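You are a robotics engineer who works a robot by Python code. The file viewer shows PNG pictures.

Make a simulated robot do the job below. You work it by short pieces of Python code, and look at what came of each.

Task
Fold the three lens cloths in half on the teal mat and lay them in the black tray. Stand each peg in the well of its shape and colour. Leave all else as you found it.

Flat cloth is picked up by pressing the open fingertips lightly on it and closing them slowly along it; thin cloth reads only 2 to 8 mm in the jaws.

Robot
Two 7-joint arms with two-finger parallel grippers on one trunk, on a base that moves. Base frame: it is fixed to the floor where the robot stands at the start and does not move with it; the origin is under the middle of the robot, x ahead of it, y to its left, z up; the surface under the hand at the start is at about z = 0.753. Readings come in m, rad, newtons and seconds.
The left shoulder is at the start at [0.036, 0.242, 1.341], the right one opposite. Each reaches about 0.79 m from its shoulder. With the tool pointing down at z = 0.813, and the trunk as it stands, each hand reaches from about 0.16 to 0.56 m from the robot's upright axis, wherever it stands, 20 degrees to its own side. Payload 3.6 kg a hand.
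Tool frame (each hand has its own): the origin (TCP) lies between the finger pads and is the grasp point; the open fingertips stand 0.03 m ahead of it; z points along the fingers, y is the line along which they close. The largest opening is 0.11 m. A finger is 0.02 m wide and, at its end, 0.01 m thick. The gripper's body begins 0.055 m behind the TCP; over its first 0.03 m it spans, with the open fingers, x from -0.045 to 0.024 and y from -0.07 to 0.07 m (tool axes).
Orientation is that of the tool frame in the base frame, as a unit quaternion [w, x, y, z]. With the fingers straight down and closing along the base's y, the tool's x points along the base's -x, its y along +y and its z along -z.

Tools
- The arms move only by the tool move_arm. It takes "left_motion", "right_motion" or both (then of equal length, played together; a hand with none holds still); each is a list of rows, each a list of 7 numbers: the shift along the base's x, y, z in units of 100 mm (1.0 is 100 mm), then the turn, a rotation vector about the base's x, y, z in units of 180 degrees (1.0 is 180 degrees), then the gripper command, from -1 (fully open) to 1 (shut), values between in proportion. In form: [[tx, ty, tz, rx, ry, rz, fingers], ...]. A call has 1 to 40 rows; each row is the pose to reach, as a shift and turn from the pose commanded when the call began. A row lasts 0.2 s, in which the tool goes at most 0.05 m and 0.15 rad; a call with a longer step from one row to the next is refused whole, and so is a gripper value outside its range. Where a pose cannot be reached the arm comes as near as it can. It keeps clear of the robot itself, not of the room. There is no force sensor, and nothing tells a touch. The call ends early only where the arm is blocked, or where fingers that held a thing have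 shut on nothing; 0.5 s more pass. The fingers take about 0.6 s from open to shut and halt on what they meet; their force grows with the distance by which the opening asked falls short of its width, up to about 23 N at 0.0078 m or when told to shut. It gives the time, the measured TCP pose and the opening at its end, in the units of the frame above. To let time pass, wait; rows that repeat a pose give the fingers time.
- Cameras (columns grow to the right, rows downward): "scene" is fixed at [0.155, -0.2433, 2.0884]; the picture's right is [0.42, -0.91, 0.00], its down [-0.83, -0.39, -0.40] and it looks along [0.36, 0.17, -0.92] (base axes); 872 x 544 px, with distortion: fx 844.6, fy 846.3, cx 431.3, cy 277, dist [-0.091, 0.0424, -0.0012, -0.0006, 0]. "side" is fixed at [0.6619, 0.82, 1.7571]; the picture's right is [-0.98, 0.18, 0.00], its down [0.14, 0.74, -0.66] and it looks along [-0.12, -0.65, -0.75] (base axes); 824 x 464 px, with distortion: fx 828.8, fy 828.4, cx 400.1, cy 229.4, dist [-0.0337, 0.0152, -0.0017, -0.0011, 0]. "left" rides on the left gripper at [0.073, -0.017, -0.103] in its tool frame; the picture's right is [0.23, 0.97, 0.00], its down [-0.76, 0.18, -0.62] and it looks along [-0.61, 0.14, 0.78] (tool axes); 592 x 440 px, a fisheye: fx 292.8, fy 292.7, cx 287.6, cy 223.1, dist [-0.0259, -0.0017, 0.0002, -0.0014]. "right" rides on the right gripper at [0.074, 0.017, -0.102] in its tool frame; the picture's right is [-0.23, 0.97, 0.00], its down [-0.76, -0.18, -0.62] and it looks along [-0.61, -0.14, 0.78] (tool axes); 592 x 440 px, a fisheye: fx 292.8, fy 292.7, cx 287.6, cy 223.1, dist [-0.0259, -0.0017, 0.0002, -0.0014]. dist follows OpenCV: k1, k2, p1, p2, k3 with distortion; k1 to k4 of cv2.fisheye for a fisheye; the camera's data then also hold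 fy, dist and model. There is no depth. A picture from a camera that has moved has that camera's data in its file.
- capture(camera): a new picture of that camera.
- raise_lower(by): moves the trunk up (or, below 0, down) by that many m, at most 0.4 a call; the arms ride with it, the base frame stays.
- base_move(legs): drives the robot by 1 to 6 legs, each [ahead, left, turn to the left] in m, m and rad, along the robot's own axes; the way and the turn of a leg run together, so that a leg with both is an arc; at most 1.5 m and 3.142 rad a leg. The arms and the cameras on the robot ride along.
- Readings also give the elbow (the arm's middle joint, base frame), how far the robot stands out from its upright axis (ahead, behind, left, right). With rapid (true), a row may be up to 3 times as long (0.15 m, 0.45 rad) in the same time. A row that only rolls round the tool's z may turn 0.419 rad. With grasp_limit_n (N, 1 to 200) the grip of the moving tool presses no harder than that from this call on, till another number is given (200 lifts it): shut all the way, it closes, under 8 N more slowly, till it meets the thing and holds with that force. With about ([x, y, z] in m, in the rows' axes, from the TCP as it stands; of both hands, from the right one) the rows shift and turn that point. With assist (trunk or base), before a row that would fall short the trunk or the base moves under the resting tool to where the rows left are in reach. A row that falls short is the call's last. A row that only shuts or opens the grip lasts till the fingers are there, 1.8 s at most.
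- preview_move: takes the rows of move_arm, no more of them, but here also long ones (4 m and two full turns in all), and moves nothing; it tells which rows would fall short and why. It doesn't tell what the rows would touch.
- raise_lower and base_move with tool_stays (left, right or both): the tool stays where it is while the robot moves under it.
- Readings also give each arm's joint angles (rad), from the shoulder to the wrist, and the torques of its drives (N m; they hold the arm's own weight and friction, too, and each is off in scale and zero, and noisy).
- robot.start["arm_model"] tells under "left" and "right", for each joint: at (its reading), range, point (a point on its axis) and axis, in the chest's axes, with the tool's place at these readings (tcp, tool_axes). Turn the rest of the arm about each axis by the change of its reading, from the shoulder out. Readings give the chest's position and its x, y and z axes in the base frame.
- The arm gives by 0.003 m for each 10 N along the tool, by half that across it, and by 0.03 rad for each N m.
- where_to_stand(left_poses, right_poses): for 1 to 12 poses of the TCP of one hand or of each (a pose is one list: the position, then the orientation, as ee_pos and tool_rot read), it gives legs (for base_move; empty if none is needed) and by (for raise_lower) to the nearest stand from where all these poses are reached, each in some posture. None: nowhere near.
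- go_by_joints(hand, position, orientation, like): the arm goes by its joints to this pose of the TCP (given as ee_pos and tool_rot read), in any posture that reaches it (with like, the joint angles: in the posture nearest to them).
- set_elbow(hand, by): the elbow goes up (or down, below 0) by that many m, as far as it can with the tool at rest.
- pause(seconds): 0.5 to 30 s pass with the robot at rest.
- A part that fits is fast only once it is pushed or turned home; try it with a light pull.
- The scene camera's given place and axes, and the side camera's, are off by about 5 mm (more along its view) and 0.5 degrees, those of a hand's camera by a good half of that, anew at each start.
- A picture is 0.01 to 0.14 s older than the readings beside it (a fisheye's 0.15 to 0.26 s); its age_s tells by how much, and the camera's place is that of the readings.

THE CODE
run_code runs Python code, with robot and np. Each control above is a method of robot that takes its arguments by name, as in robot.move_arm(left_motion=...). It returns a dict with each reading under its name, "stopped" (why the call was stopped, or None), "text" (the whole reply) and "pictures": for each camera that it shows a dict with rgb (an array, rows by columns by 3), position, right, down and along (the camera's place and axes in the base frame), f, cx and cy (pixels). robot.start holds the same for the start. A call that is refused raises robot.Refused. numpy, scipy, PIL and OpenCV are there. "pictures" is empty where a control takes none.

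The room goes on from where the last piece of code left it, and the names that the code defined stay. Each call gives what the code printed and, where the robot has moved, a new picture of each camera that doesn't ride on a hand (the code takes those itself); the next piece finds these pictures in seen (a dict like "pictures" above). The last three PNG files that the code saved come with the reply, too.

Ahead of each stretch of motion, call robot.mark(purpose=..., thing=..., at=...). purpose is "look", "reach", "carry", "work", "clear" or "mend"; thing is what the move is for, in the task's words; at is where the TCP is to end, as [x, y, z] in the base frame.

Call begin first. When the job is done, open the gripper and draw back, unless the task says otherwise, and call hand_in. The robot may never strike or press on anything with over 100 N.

Request:
begin()

```text
The code runs in /workdir/runs/start0.
clock: 0.0
left_ee_pos: [0.4984, 0.1448, 1.0222]
left_tool_rot: [0.002, -0.001, 1.0, 0.003]
left_gripper_width: 0.11
left_joint angles: [0.838, 0.274, -0.73, 1.447, 1.635, -2.433, 1.623]
left_joint torques: [14.0, -0.95, 6.5, 4.73, 0.2, 0.01, 0.07]
left_elbow: [0.269, 0.3069, 1.1421]
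right_ee_pos: [0.4844, -0.2528, 1.0249]
right_tool_rot: [0.003, 0.0, 1.0, -0.001]
right_gripper_width: 0.11
right_joint angles: [0.63, -0.241, 0.302, 1.58, 1.44, 2.852, 1.517]
right_joint torques: [14.07, -0.13, -4.69, 5.68, -0.01, 0.25, -0.04]
right_elbow: [0.228, -0.1749, 1.1021]
trunk travel left (down, up): [-0.455, 0.308]
robot x, y, heading: [-0.0012, 0.0011, -0.001]
stands out: [0.55, 0.27, 0.38, 0.32]
chest position: [0.0165, 0.0001, 1.3419]
chest axes: [[0.999, 0.0, -0.045], [0.0, 1.0, 0.0], [0.045, 0.0, 0.999]]
at 0 s; pictures: scene, side
```

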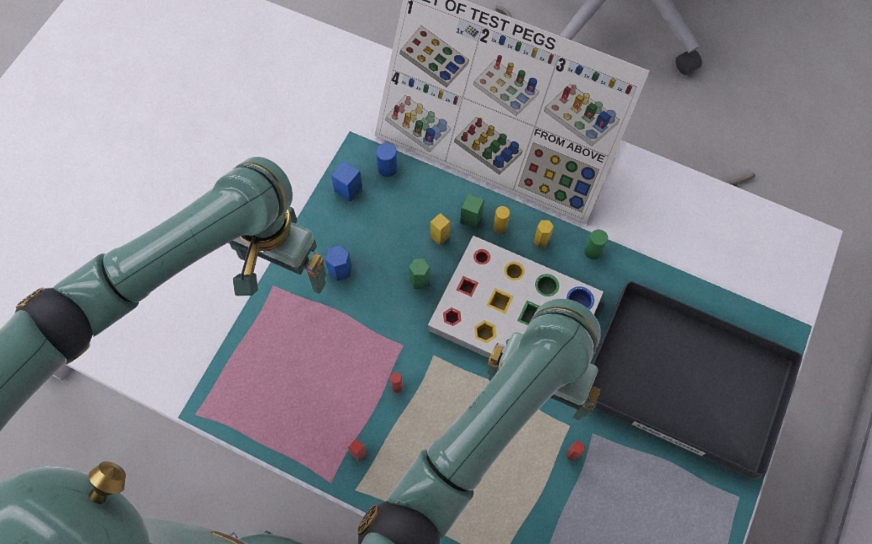

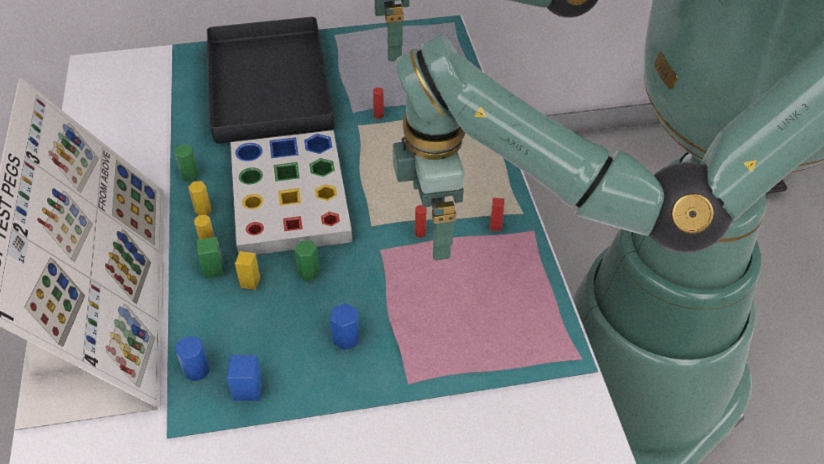

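```python
import cv2, json
from PIL import Image
print(robot.start.keys())
for k,v in robot.start.items():
    if k not in ('pictures','text'): print(k, v)
P0=robot.start['pictures']
for k,v in P0.items(): print(k, {a:b for a,b in v.items() if a!='rgb'})
def save(name, rgb, s=1, box=None):
    if box is not None:
        x0,y0,x1,y1=box; rgb=rgb[y0:y1,x0:x1]
    im=cv2.resize(np.ascontiguousarray(rgb),None,fx=s,fy=s,interpolation=cv2.INTER_CUBIC)
    Image.fromarray(im).save(name)
L0=robot.capture(camera='left'); R0=robot.capture(camera='right')
print(L0.keys()); print(L0['text'])
print({a:b for a,b in L0['pictures']['left'].items() if a!='rgb'})
save('l0.png',L0['pictures']['left']['rgb'],2)
save('r0.png',R0['pictures']['right']['rgb'],2)
save('s0.png',P0['scene']['rgb'],2)
```

```text
dict_keys(['stopped', 'text', 'clock', 'left_ee_pos', 'left_tool_rot', 'left_gripper_width', 'left_joint angles', 'left_joint torques', 'left_elbow', 'right_ee_pos', 'right_tool_rot', 'right_gripper_width', 'right_joint angles', 'right_joint torques', 'right_elbow', 'trunk travel left (down, up)', 'robot x, y, heading', 'stands out', 'chest position', 'chest axes', 'pictures', 'arm_model'])
stopped None
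clock 0.0
left_ee_pos [0.4984, 0.1448, 1.0222]
left_tool_rot [0.002, -0.001, 1.0, 0.003]
left_gripper_width 0.11
left_joint angles [0.838, 0.274, -0.73, 1.447, 1.635, -2.433, 1.623]
left_joint torques [14.0, -0.95, 6.5, 4.73, 0.2, 0.01, 0.07]
left_elbow [0.269, 0.3069, 1.1421]
right_ee_pos [0.4844, -0.2528, 1.0249]
right_tool_rot [0.003, 0.0, 1.0, -0.001]
right_gripper_width 0.11
right_joint angles [0.63, -0.241, 0.302, 1.58, 1.44, 2.852, 1.517]
right_joint torques [14.07, -0.13, -4.69, 5.68, -0.01, 0.25, -0.04]
right_elbow [0.228, -0.1749, 1.1021]
trunk travel left (down, up) [-0.455, 0.308]
robot x, y, heading [-0.0012, 0.0011, -0.001]
stands out [0.55, 0.27, 0.38, 0.32]
chest position [0.0165, 0.0001, 1.3419]
chest axes [[0.999, 0.0, -0.045], [0.0, 1.0, 0.0], [0.045, 0.0, 0.999]]
arm_model {'left': {'at': [0.83741, 0.27384, -0.7292, 1.44705, 1.63485, -2.43316, 1.62263], 'range': [[-1.15192, 2.96706], [-0.40143, 2.56563], [-2.56563, 2.56563], [0.03491, 2.51327], [-2.86234, 2.86234], [-2.86234, 2.86234], [-3.00197, 3.00197]], 'point': [[0.0194, 0.1737, 0.0002], [0.0194, 0.2417, 0.0002], [0.0863, 0.267, -0.0601], [0.261, 0.3074, -0.1881], [0.3455, 0.2619, -0.176], [0.4857, 0.1437, -0.1073], [0.4884, 0.1441, -0.1622]], 'axis': [[0.0, -1.0, 0.0], [0.6691, 0.0, 0.7432], [-0.7155, -0.2704, 0.6442], [-0.296, -0.7179, -0.6301], [-0.7162, 0.6033, -0.3508], [-0.888, 0.0413, 0.458], [-0.0483, -0.0056, 0.9988]], 'slides': [False, False, False, False, False, False, False], 'tcp': [0.4949, 0.1448, -0.297], 'tool_axes': [[-0.9988, -0.0009, -0.0483], [-0.0011, 1.0, 0.0055], [0.0483, 0.0056, -0.9988]]}, 'right': {'at': [0.62937, -0.24173, 0.30212, 1.57935, 1.4392, 2.85274, 1.51687], 'range': [[-1.15192, 2.96706], [-0.40143, 2.56563], [-2.56563, 2.56563], [0.03491, 2.51327], [-2.86234,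 2.86234], [-2.86234, 2.86234], [-3.00197, 3.00197]], 'point': [[0.0194, -0.1737, 0.0002], [0.0194, -0.2417, 0.0002], [0.0729, -0.2193, -0.0732], [0.2215, -0.1755, -0.2299], [0.3129, -0.1954, -0.2055], [0.4712, -0.2524, -0.1053], [0.4741, -0.2525, -0.1603]], 'axis': [[0.0, -1.0, 0.0], [-0.8082, 0.0, -0.589], [0.5719, 0.2393, -0.7847], [-0.1059, -0.9269, -0.3599], [0.8086, -0.291, 0.5114], [0.8892, -0.0476, -0.455], [0.0514, -0.002, -0.9987]], 'slides': [False, False, False, False, False, False, False], 'tcp': [0.481, -0.2527, -0.2951], 'tool_axes': [[-0.9987, -0.0001, -0.0514], [0.0, 1.0, -0.002], [0.0514, -0.002, -0.9987]]}}
scene {'position': array([ 0.155 , -0.2433,  2.0884]), 'right': array([ 0.4228, -0.9062,  0.    ]), 'down': array([-0.8319, -0.3881, -0.3967]), 'along': array([ 0.3595,  0.1677, -0.9179]), 'f': 844.6, 'cx': 431.3, 'cy': 277.0, 'fy': 846.3, 'dist': array([-0.091 ,  0.0424, -0.0012, -0.0006,  0.    ]), 'model': 'radial', 'age_s': 0.048}
right {'position': array([ 0.4098, -0.2356,  1.1265]), 'right': array([ 0.2249,  0.9744, -0.0011]), 'down': array([ 0.7582, -0.1743,  0.6283]), 'along': array([ 0.612 , -0.1422, -0.7781]), 'f': 292.8, 'cx': 287.6, 'cy': 223.1, 'fy': 292.7, 'dist': array([-0.0259, -0.0017,  0.0002, -0.0014]), 'model': 'fisheye', 'age_s': 0.223}
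left {'position': array([0.4252, 0.1274, 1.125 ]), 'right': array([-0.2302,  0.9731,  0.004 ]), 'down': array([0.7593, 0.177 , 0.6263]), 'along': array([ 0.6087,  0.1472, -0.7796]), 'f': 292.8, 'cx': 287.6, 'cy': 223.1, 'fy': 292.7, 'dist': array([-0.0259, -0.0017,  0.0002, -0.0014]), 'model': 'fisheye', 'age_s': 0.195}
side {'position': array([0.6619, 0.82  , 1.7571]), 'right': array([-0.9836,  0.1805,  0.    ]), 'down': array([ 0.1351,  0.7362, -0.6631]), 'along': array([-0.1197, -0.6522, -0.7485]), 'f': 828.8, 'cx': 400.1, 'cy': 229.4, 'fy': 828.4, 'dist': array([-0.0337,  0.0152, -0.0017, -0.0011,  0.    ]), 'model': 'radial', 'age_s': 0.099}
dict_keys(['stopped', 'text', 'taken', 'pictures'])
taken
{'position': array([0.4252, 0.1274, 1.125 ]), 'right': array([-0.2302,  0.9731,  0.004 ]), 'down': array([0.7593, 0.177 , 0.6263]), 'along': array([ 0.6087,  0.1472, -0.7796]), 'f': 292.8, 'cx': 287.6, 'cy': 223.1, 'fy': 292.7, 'dist': array([-0.0259, -0.0017,  0.0002, -0.0014]), 'model': 'fisheye', 'age_s': 0.195}
at 0 s; pictures: l0.png, r0.png, s0.png
```

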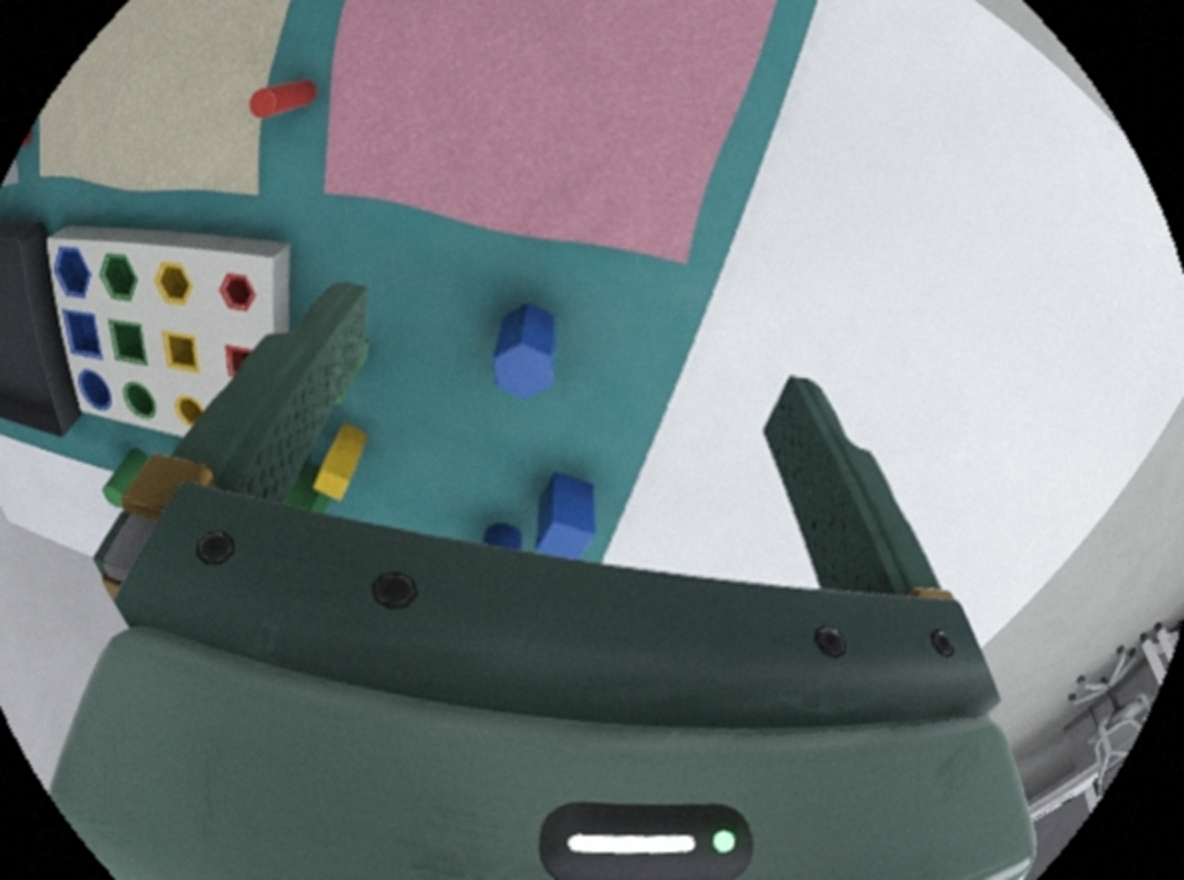

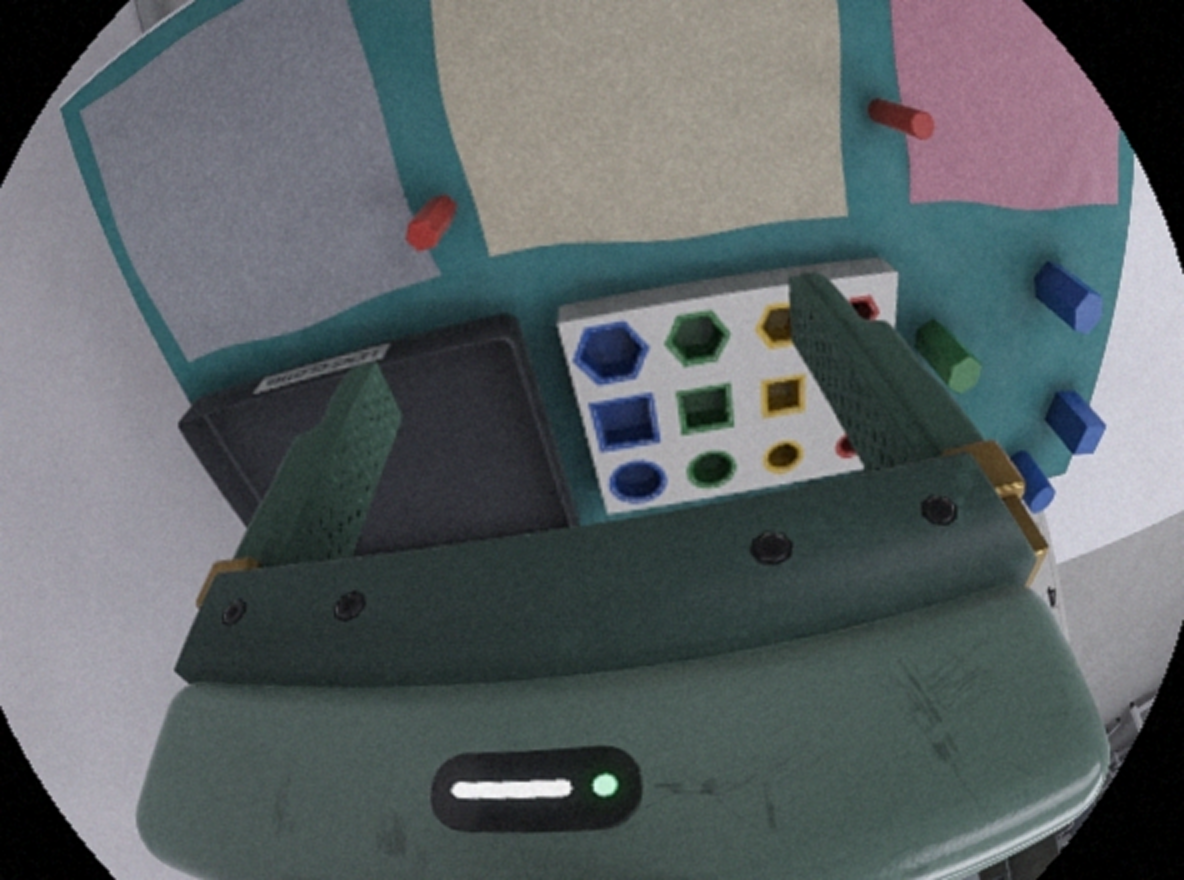

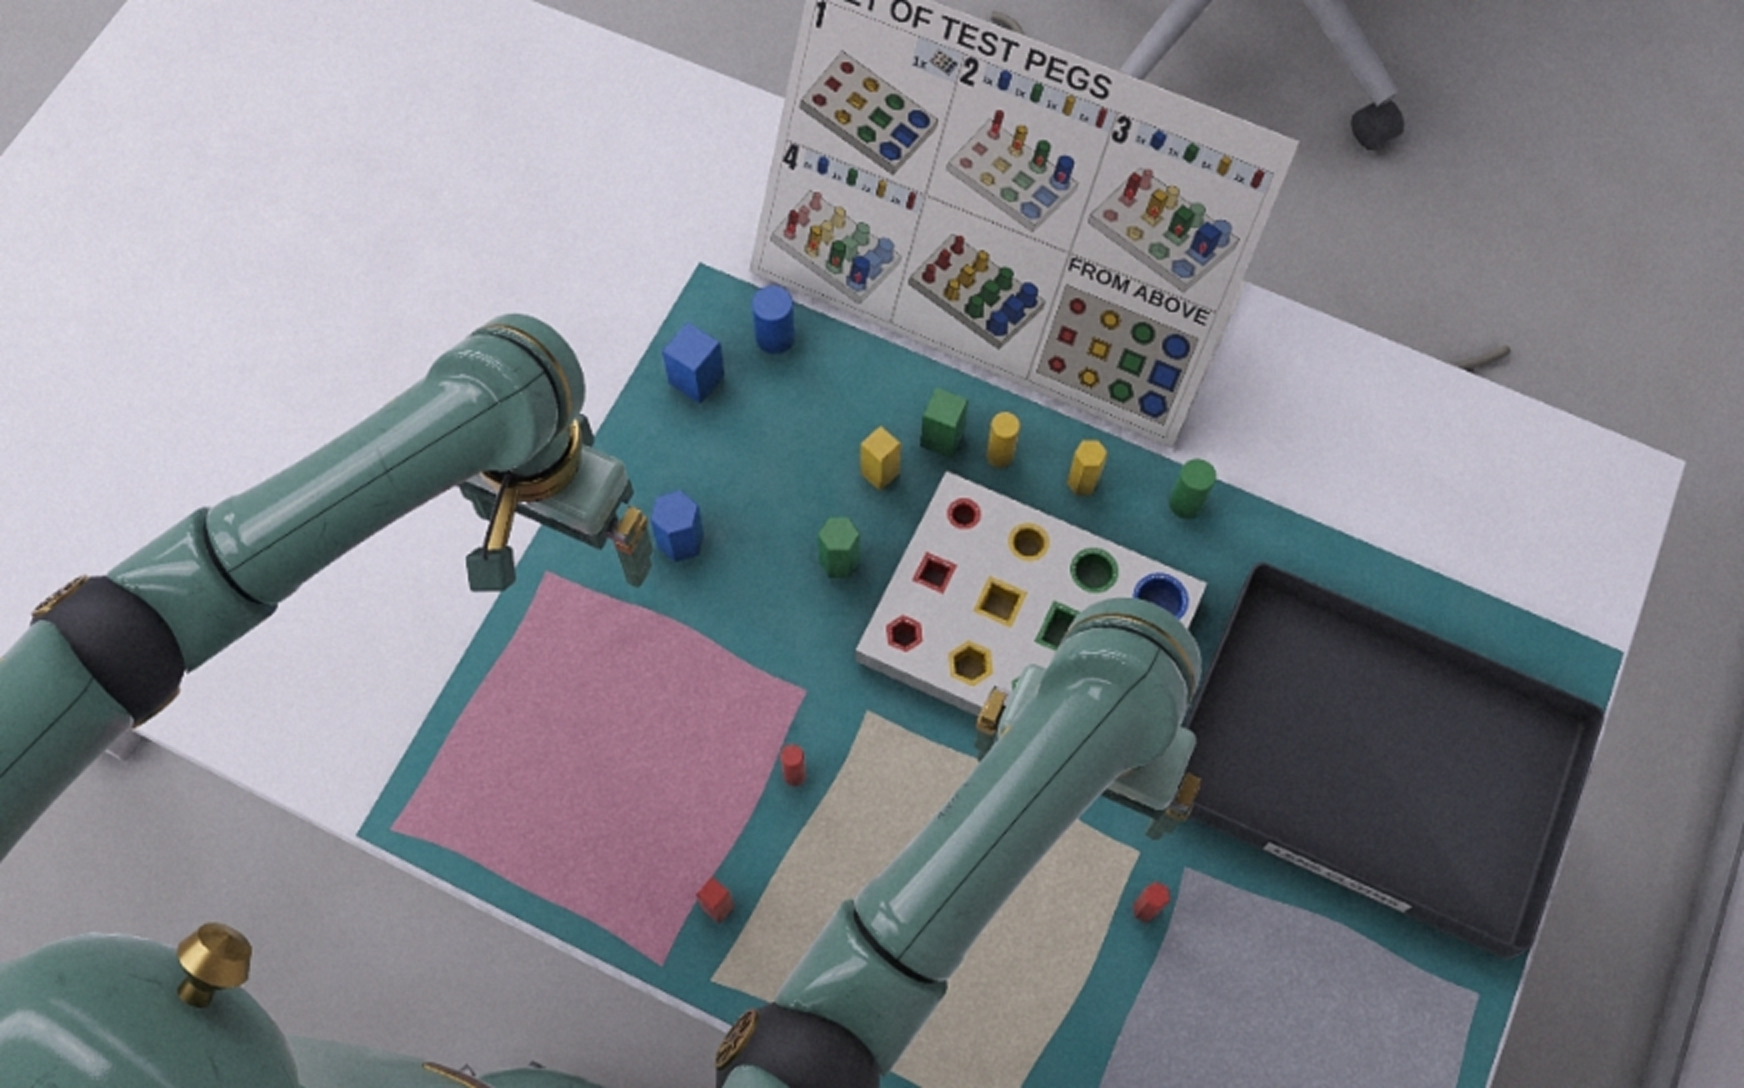

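```python
save('a.png',P0['scene']['rgb'],5,(365,0,660,230))
save('b.png',P0['side']['rgb'],4,(0,60,400,440))
save('c.png',P0['side']['rgb'],3,(170,0,620,400))
a=robot.capture(camera='scene')['pictures']['scene']['rgb']
print(np.abs(a.astype(int)-P0['scene']['rgb']).mean())
```

```text
2.109558401915812
at 0 s; pictures: a.png, b.png, c.png
```

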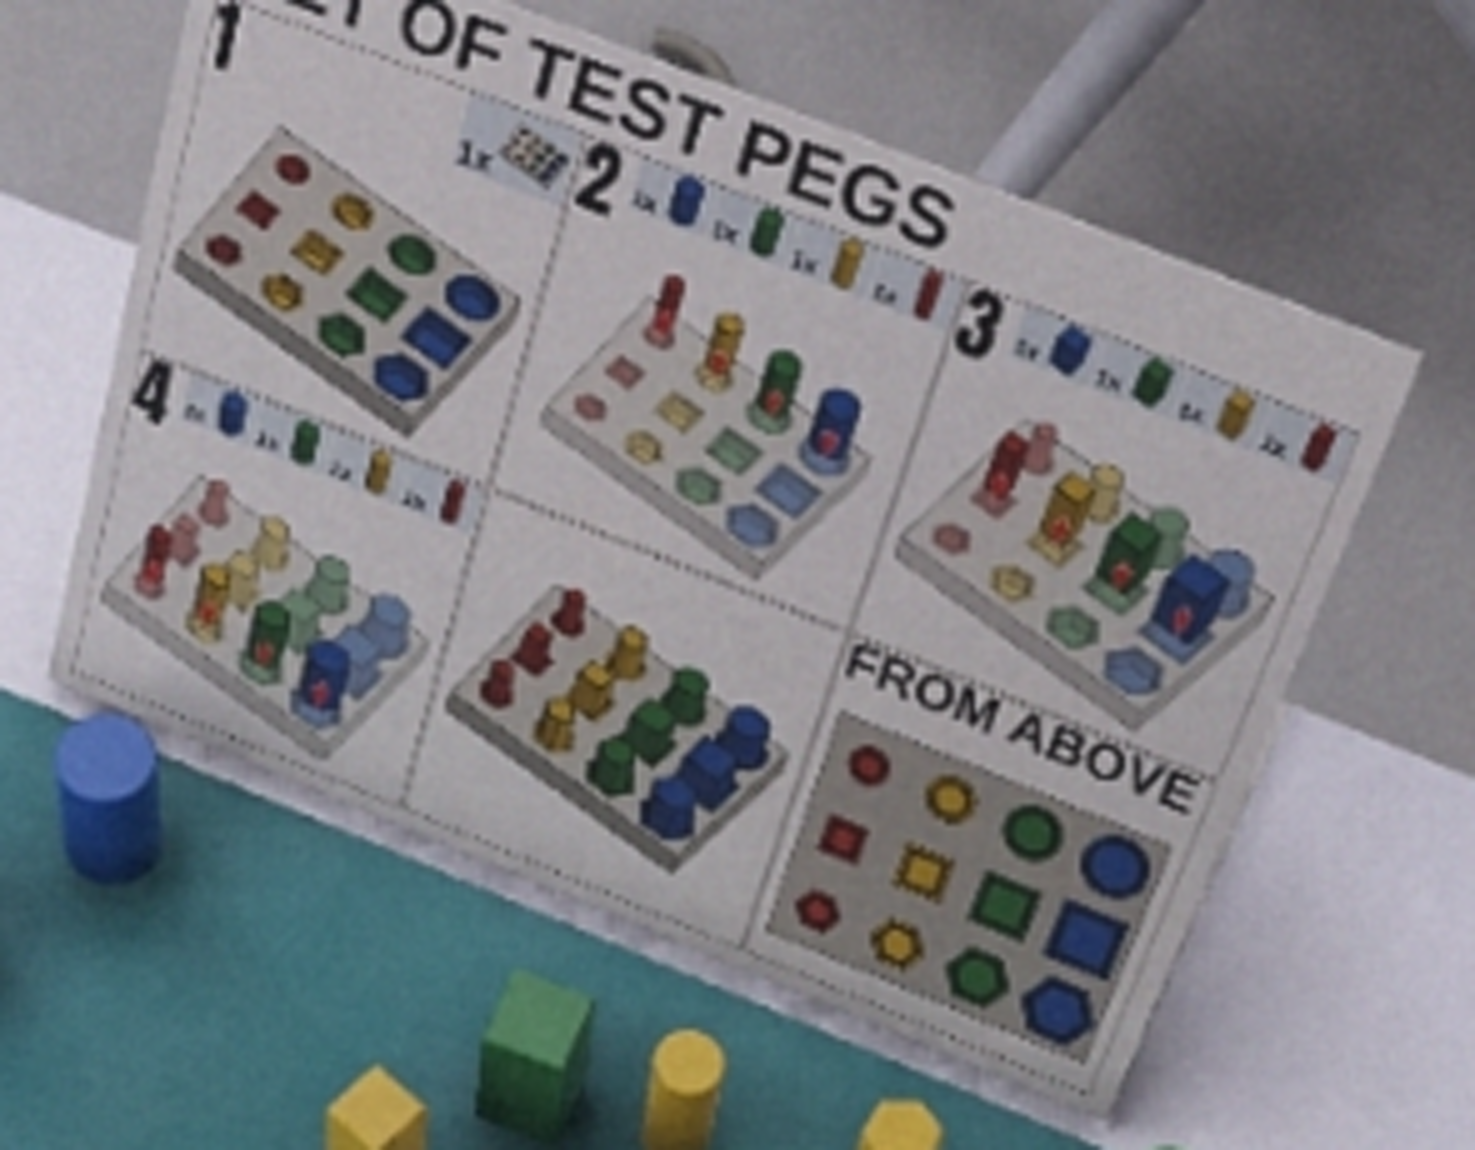

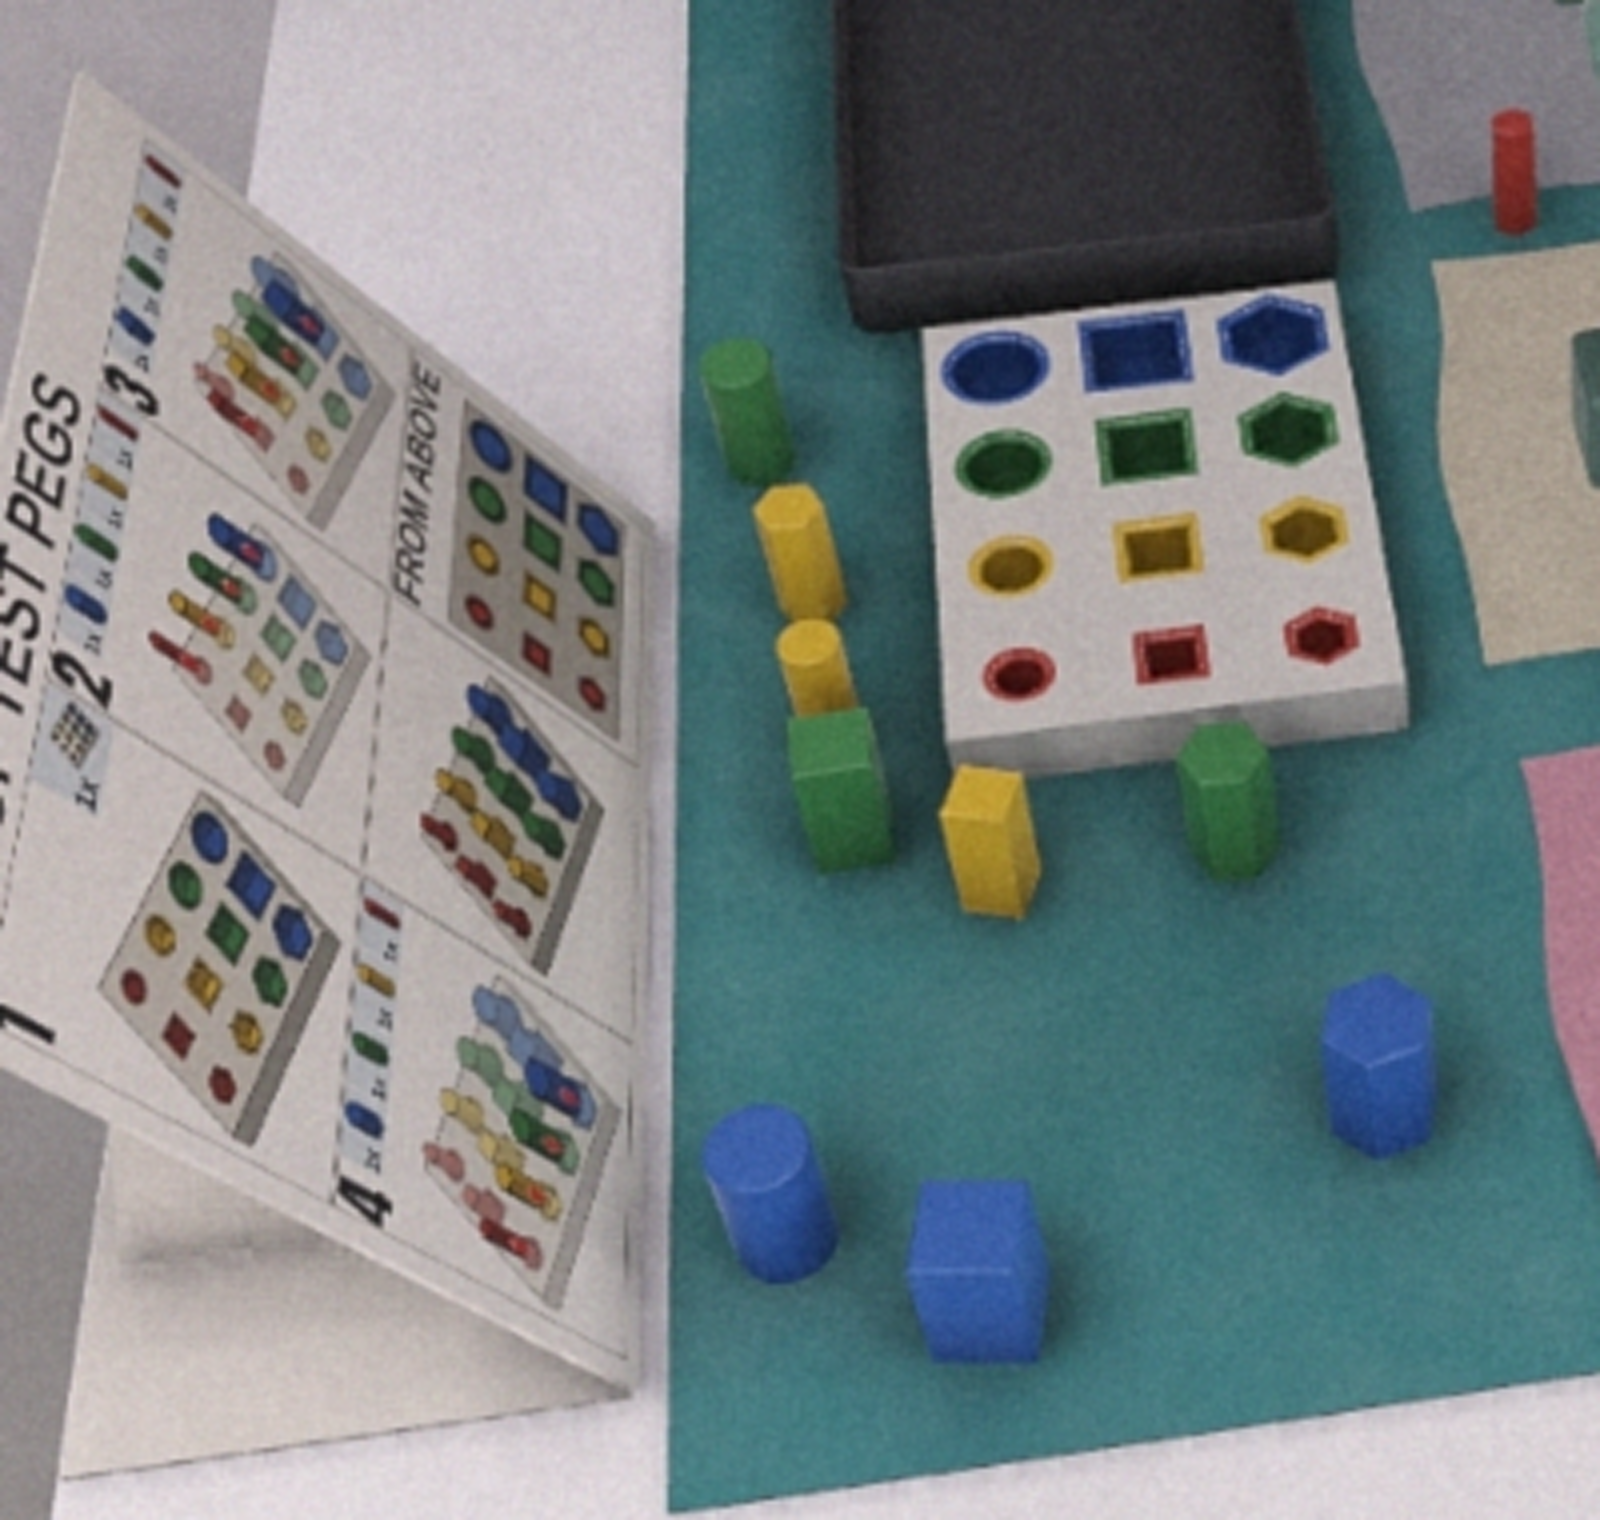

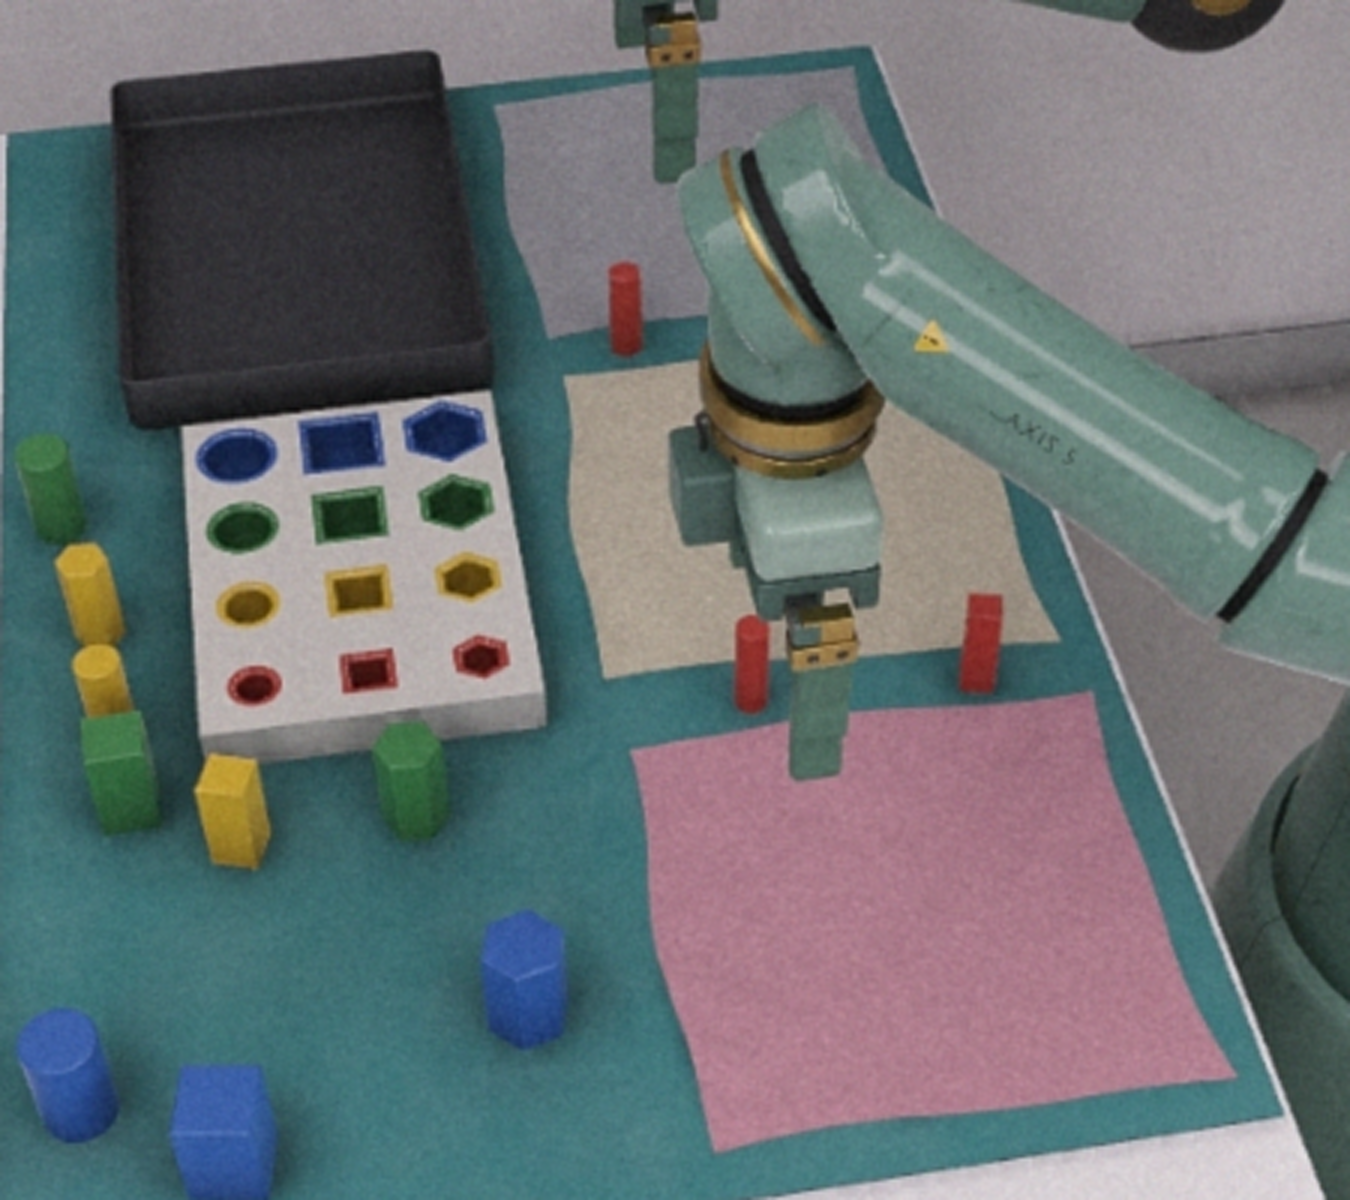

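```python
from scipy.spatial.transform import Rotation as Rot
from scipy.optimize import least_squares
def camR(c):
    R=np.array([c['right'],c['down'],c['along']],float)
    u,s,vt=np.linalg.svd(R); return u@vt
def proj(c,X):
    X=np.asarray(X,float); sh=X.shape[:-1]
    p=(X.reshape(-1,3)-c['position'])@camR(c).T
    d=c['dist']
    if c['model']=='fisheye':
        r=np.hypot(p[:,0],p[:,1])+1e-12; th=np.arctan2(r,p[:,2])
        td=th*(1+d[0]*th**2+d[1]*th**4+d[2]*th**6+d[3]*th**8)
        x=p[:,0]/r*td; y=p[:,1]/r*td
    else:
        a=p[:,0]/p[:,2]; b=p[:,1]/p[:,2]; r2=a*a+b*b
        k=1+d[0]*r2+d[1]*r2**2+d[4]*r2**3
        x=a*k+2*d[2]*a*b+d[3]*(r2+2*a*a); y=b*k+d[2]*(r2+2*b*b)+2*d[3]*a*b
    return np.stack([c['f']*x+c['cx'],c['fy']*y+c['cy']],-1).reshape(sh+(2,))
def ray(c,uv):
    uv=np.asarray(uv,float).reshape(-1,2)
    x=(uv[:,0]-c['cx'])/c['f']; y=(uv[:,1]-c['cy'])/c['fy']; d=c['dist']
    if c['model']=='fisheye':
        td=np.hypot(x,y)+1e-12; th=td.copy()
        for i in range(20): th=td/(1+d[0]*th**2+d[1]*th**4+d[2]*th**6+d[3]*th**8)
        v=np.stack([x/td*np.sin(th),y/td*np.sin(th),np.cos(th)],-1)
    else:
        a=x.copy(); b=y.copy()
        for i in range(20):
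            r2=a*a+b*b; k=1+d[0]*r2+d[1]*r2**2+d[4]*r2**3
            a,b=(x-(2*d[2]*a*b+d[3]*(r2+2*a*a)))/k,(y-(d[2]*(r2+2*b*b)+2*d[3]*a*b))/k
        v=np.stack([a,b,np.ones_like(a)],-1); v/=np.linalg.norm(v,axis=1)[:,None]
    return v@camR(c)
def onz(c,uv,z):
    v=ray(c,uv); t=(z-c['position'][2])/v[:,2]
    return np.squeeze(c['position']+v*t[:,None])
def tri(obs):
    A=np.zeros((3,3)); b=np.zeros(3)
    for c,uv in obs:
        v=ray(c,uv)[0]; M=np.eye(3)-np.outer(v,v); A+=M; b+=M@c['position']
    X=np.linalg.solve(A,b)
    return X,[np.round(proj(c,X)-uv,1) for c,uv in obs]
def ortho(c,z,xr,yr,res=0.001,grid=0.05):
    # up = +x, left = +y
    xs=np.arange(xr[1],xr[0],-res); ys=np.arange(yr[1],yr[0],-res)
    X=np.stack(np.broadcast_arrays(xs[:,None],ys[None,:],z),-1)
    uv=proj(c,X).astype(np.float32)
    im=cv2.remap(np.ascontiguousarray(c['rgb']),uv[...,0],uv[...,1],cv2.INTER_CUBIC)
    if grid:
        ov=im.copy()
        for x in np.arange(np.ceil(xr[0]/grid)*grid,xr[1],grid):
            r=int(round((xr[1]-x)/res)); cv2.line(ov,(0,r),(im.shape[1],r),(255,255,0),1); cv2.putText(im,'%.2f'%x,(2,r-2),0,0.45,(255,0,0),1);cv2.putText(ov,'%.2f'%x,(2,r-2),0,0.45,(255,0,0),1)
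        for y in np.arange(np.ceil(yr[0]/grid)*grid,yr[1],grid):
            r=int(round((yr[1]-y)/res)); cv2.line(ov,(r,0),(r,im.shape[0]),(255,255,0),1); cv2.putText(im,'%.2f'%y,(r+2,12),0,0.4,(255,0,0),1);cv2.putText(ov,'%.2f'%y,(r+2,12),0,0.4,(255,0,0),1)
        im=cv2.addWeighted(im,0.75,ov,0.25,0)
    return im
save('a.png',ortho(P0['scene'],0.755,(0.18,0.85),(-0.65,0.3),0.0007))
save('b.png',ortho(P0['side'],0.755,(0.18,0.85),(-0.65,0.3),0.0007))
save('c.png',ortho(P0['right'],0.755,(0.18,0.85),(-0.65,0.3),0.0007))
```

```text
at 0 s; pictures: a.png, b.png, c.png
```

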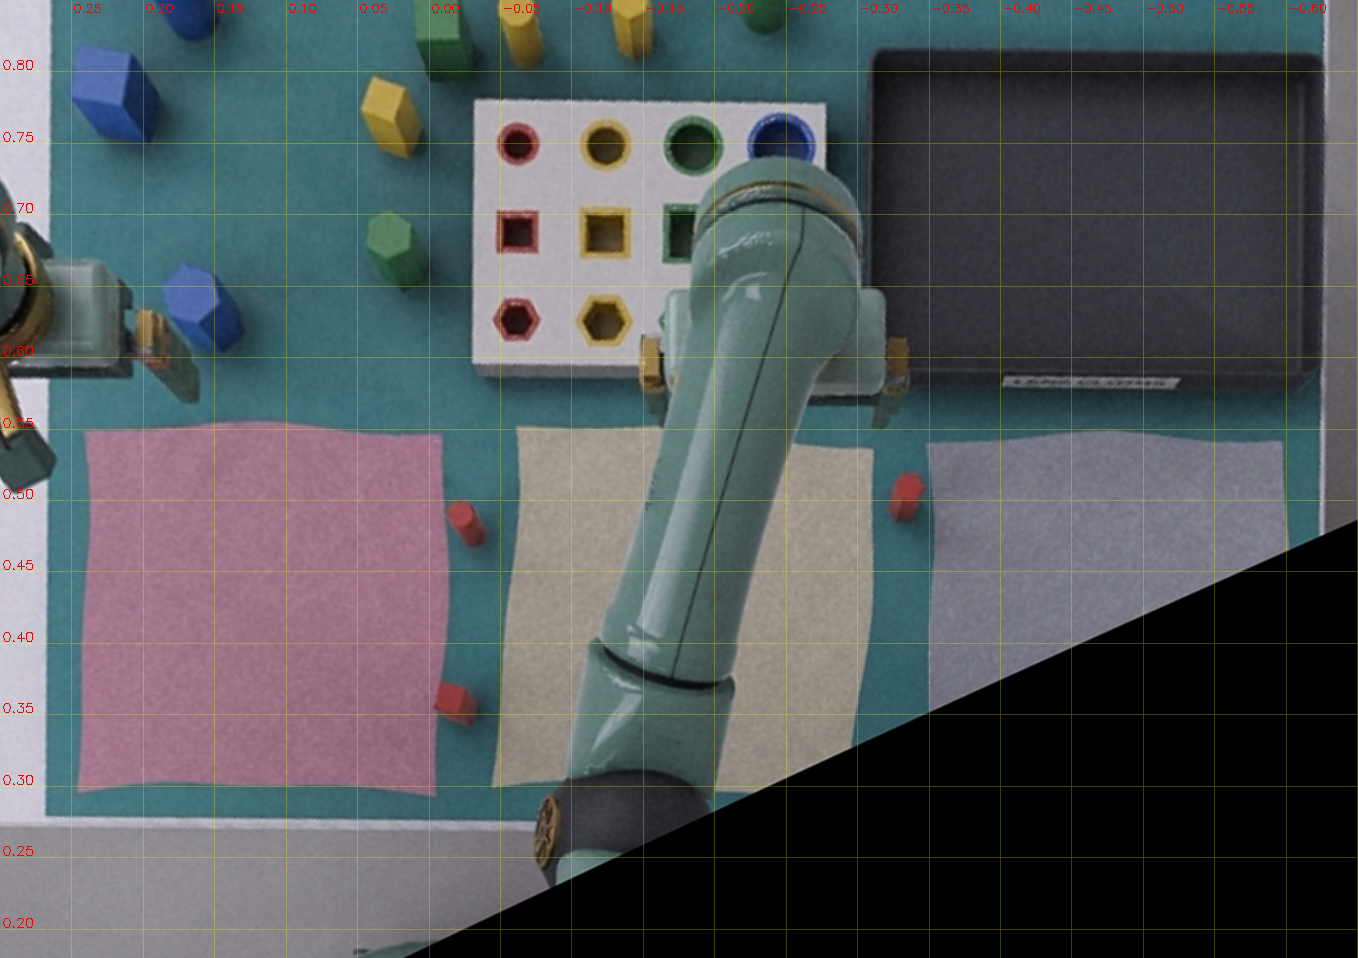

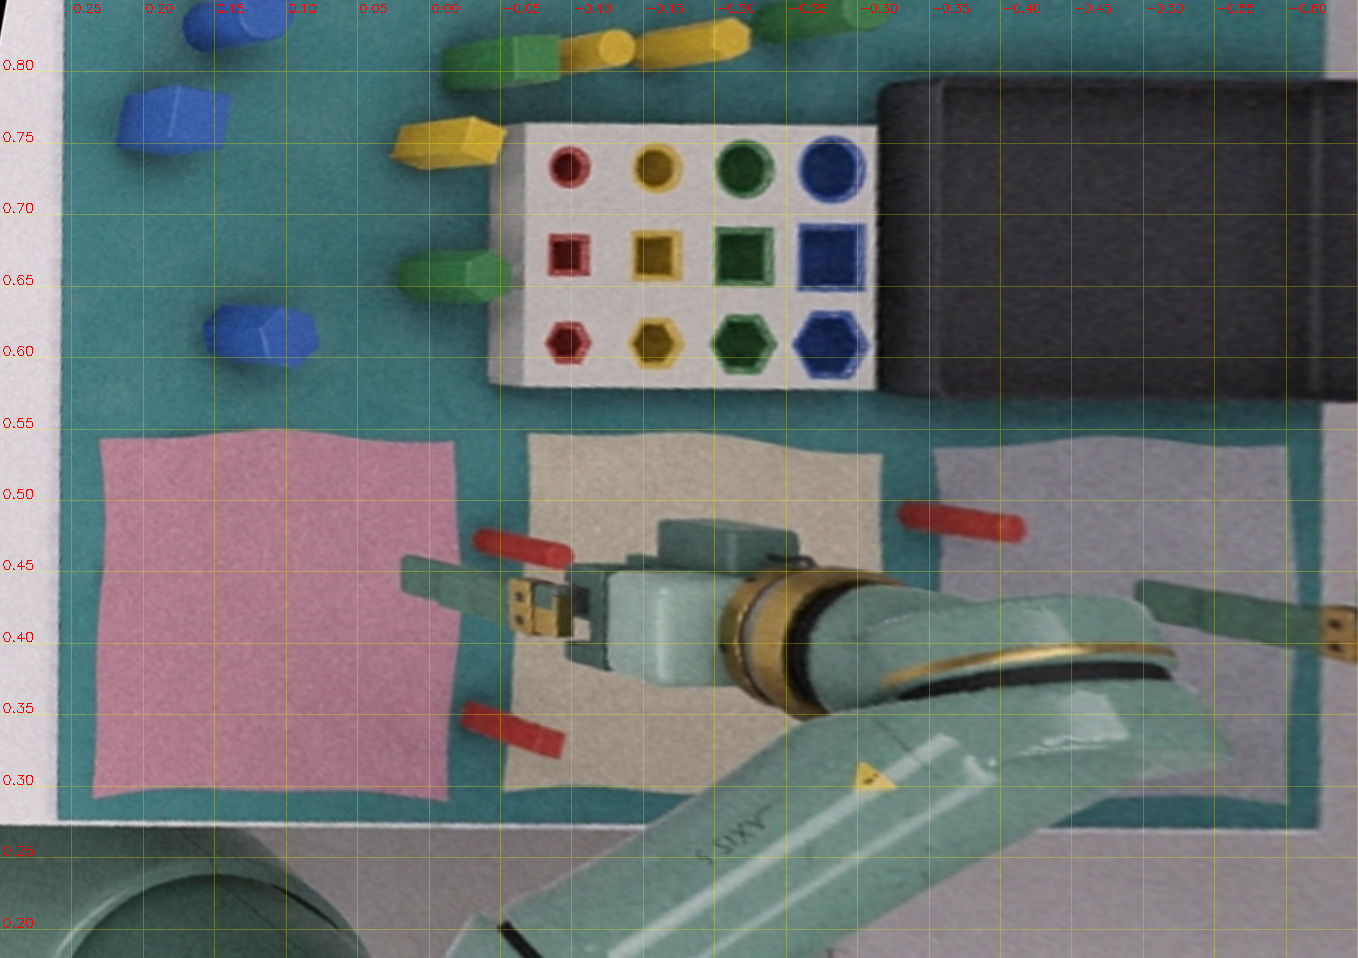

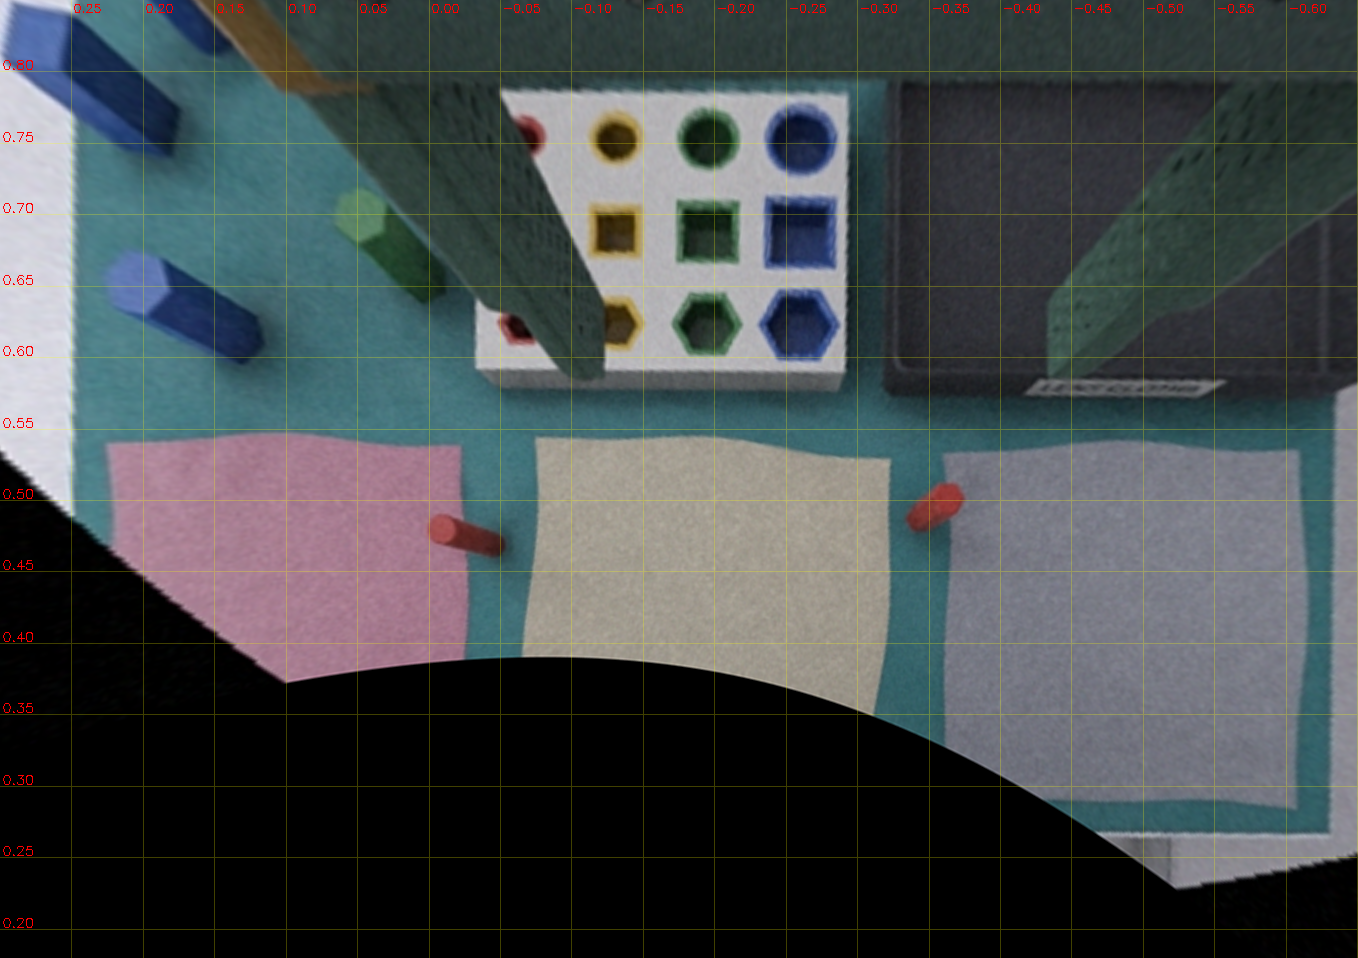

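```python
def qdown(yaw=0,pitch=0,roll=0):
    # yaw about base z (deg); pitch: fingers lean toward +x of the yawed frame
    R=Rot.from_euler('z',yaw,degrees=True)*Rot.from_euler('y',-pitch,degrees=True)*Rot.from_euler('x',roll,degrees=True)*Rot.from_quat([0,1,0,0])
    return R
def wq(R):
    q=R.as_quat(); return [float(q[3]),float(q[0]),float(q[1]),float(q[2])]
def pose(p,R): return [float(a) for a in p]+wq(R)
def w2s(l=None,r=None):
    kw={}
    if l: kw['left_poses']=l
    if r: kw['right_poses']=r
    try:
        o=robot.where_to_stand(**kw); print(o['text'])
        return o
    except Exception as e: print('ERR',e)
D=qdown()
w2s([pose([0.32,0.21,0.783],D),pose([0.53,0.21,0.783],D)],[pose([0.32,0.02,0.783],D),pose([0.53,0.02,0.783],D)])
w2s([pose([0.72,-0.36,0.79],D)],[pose([0.72,-0.56,0.79],D)])
w2s([pose([0.83,0.16,0.80],D)])
w2s([pose([0.83,-0.22,0.80],D)])
w2s(None,[pose([0.83,-0.22,0.80],D)])
w2s(None,[pose([0.73,-0.22,0.80],D)])
w2s(None,[pose([0.65,-0.22,0.80],D)])
o=robot.preview_move(right_motion=[[3.4,0,-2.2,0,0,0,-1]]); print(o)
o=robot.preview_move(right_motion=[[2.0,0,-2.2,0,0,0,-1]]); print(o)
```

```text
legs: [[-0.075, 0.075, 0.0]]
by: -0.4
legs: [[0.075, -0.375, 0.0]]
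by: -0.3
legs: [[0.15, 0.0, 0.0], [0.0, 0.0, -1.047]]
by: -0.2
legs: [[0.15, -0.15, 0.0], [0.0, 0.0, -1.047]]
by: -0.2
legs: [[0.15, -0.075, 0.0], [0.0, 0.0, 1.047]]
by: -0.2
legs: [[0.075, 0.0, 0.0], [0.0, 0.0, 0.262]]
by: -0.3
legs: []
by: -0.4
{'stopped': None, 'text': 'right hand would fall short: row 1 (row 1: the arm is stretched; short by 0.262 m and 0.0 rad; no clear posture reaches the last pose from here; it does with the base 0.2 m ahead and 0.0 to the left and the trunk moved by -0.3; with assist the robot looks for a place from which the rows are in reach)', 'right hand would fall short': 'row 1 (row 1: the arm is stretched; short by 0.262 m and 0.0 rad; no clear posture reaches the last pose from here; it does with the base 0.2 m ahead and 0.0 to the left and the trunk moved by -0.3; with assist the robot looks for a place from which the rows are in reach)', 'pictures': {}}
{'stopped': None, 'text': 'right hand would fall short: row 1 (row 1: the arm is stretched; short by 0.14 m and 0.0 rad; the last pose is in reach with the trunk moved by -0.3 m; with assist the robot looks for a place from which the rows are in reach)', 'right hand would fall short': 'row 1 (row 1: the arm is stretched; short by 0.14 m and 0.0 rad; the last pose is in reach with the trunk moved by -0.3 m; with assist the robot looks for a place from which the rows are in reach)', 'pictures': {}}
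at 0 s; pictures: scene, side
```

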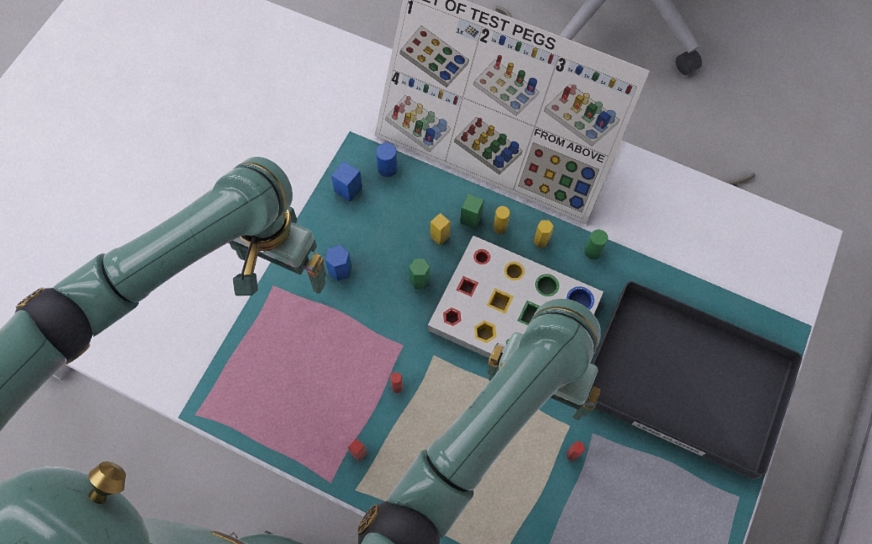

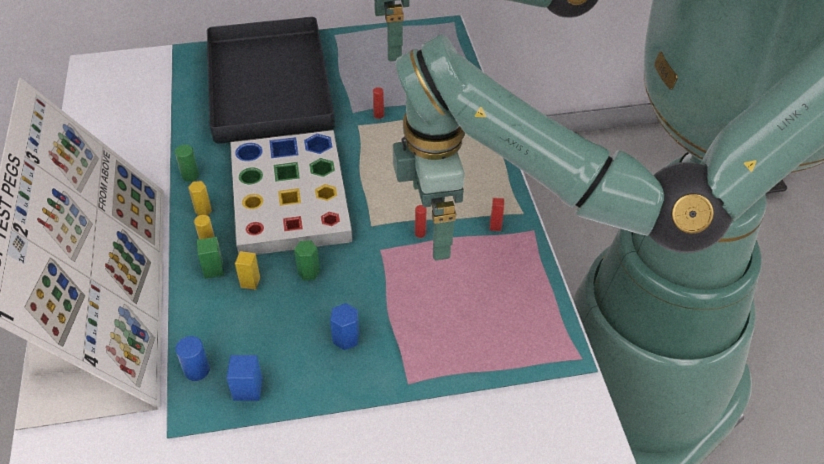

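```python
c=P0['side']; s=3; box=(520,0,824,464)
im=cv2.resize(c['rgb'][box[1]:box[3],box[0]:box[2]],None,fx=s,fy=s,interpolation=cv2.INTER_CUBIC)
Image.fromarray(im).save('a.png')
def drawpts(im,c,X,s,box,col,closed=True):
    uv=(proj(c,X)-np.array(box[:2])+0.5)*s-0.5
    cv2.polylines(im,[np.round(uv*16).astype(np.int32)],closed,col,1,cv2.LINE_AA,4)
t=np.linspace(0,2*np.pi,60)
for z,r,col in [(0.0,0.25,(255,0,0)),(0.3,0.15,(0,255,0)),(0.5,0.15,(0,0,255)),(0.7,0.12,(255,255,0)),(0.9,0.1,(255,0,255)),(1.1,0.12,(0,255,255))]:
    drawpts(im,c,np.stack([r*np.cos(t),r*np.sin(t),z+0*t],-1),s,box,col)
drawpts(im,c,np.array([[0,0,z] for z in np.linspace(0,1.3,14)]),s,box,(255,255,255),False)
Image.fromarray(im).save('b.png')
```

```text
at 0 s; pictures: a.png, b.png
```

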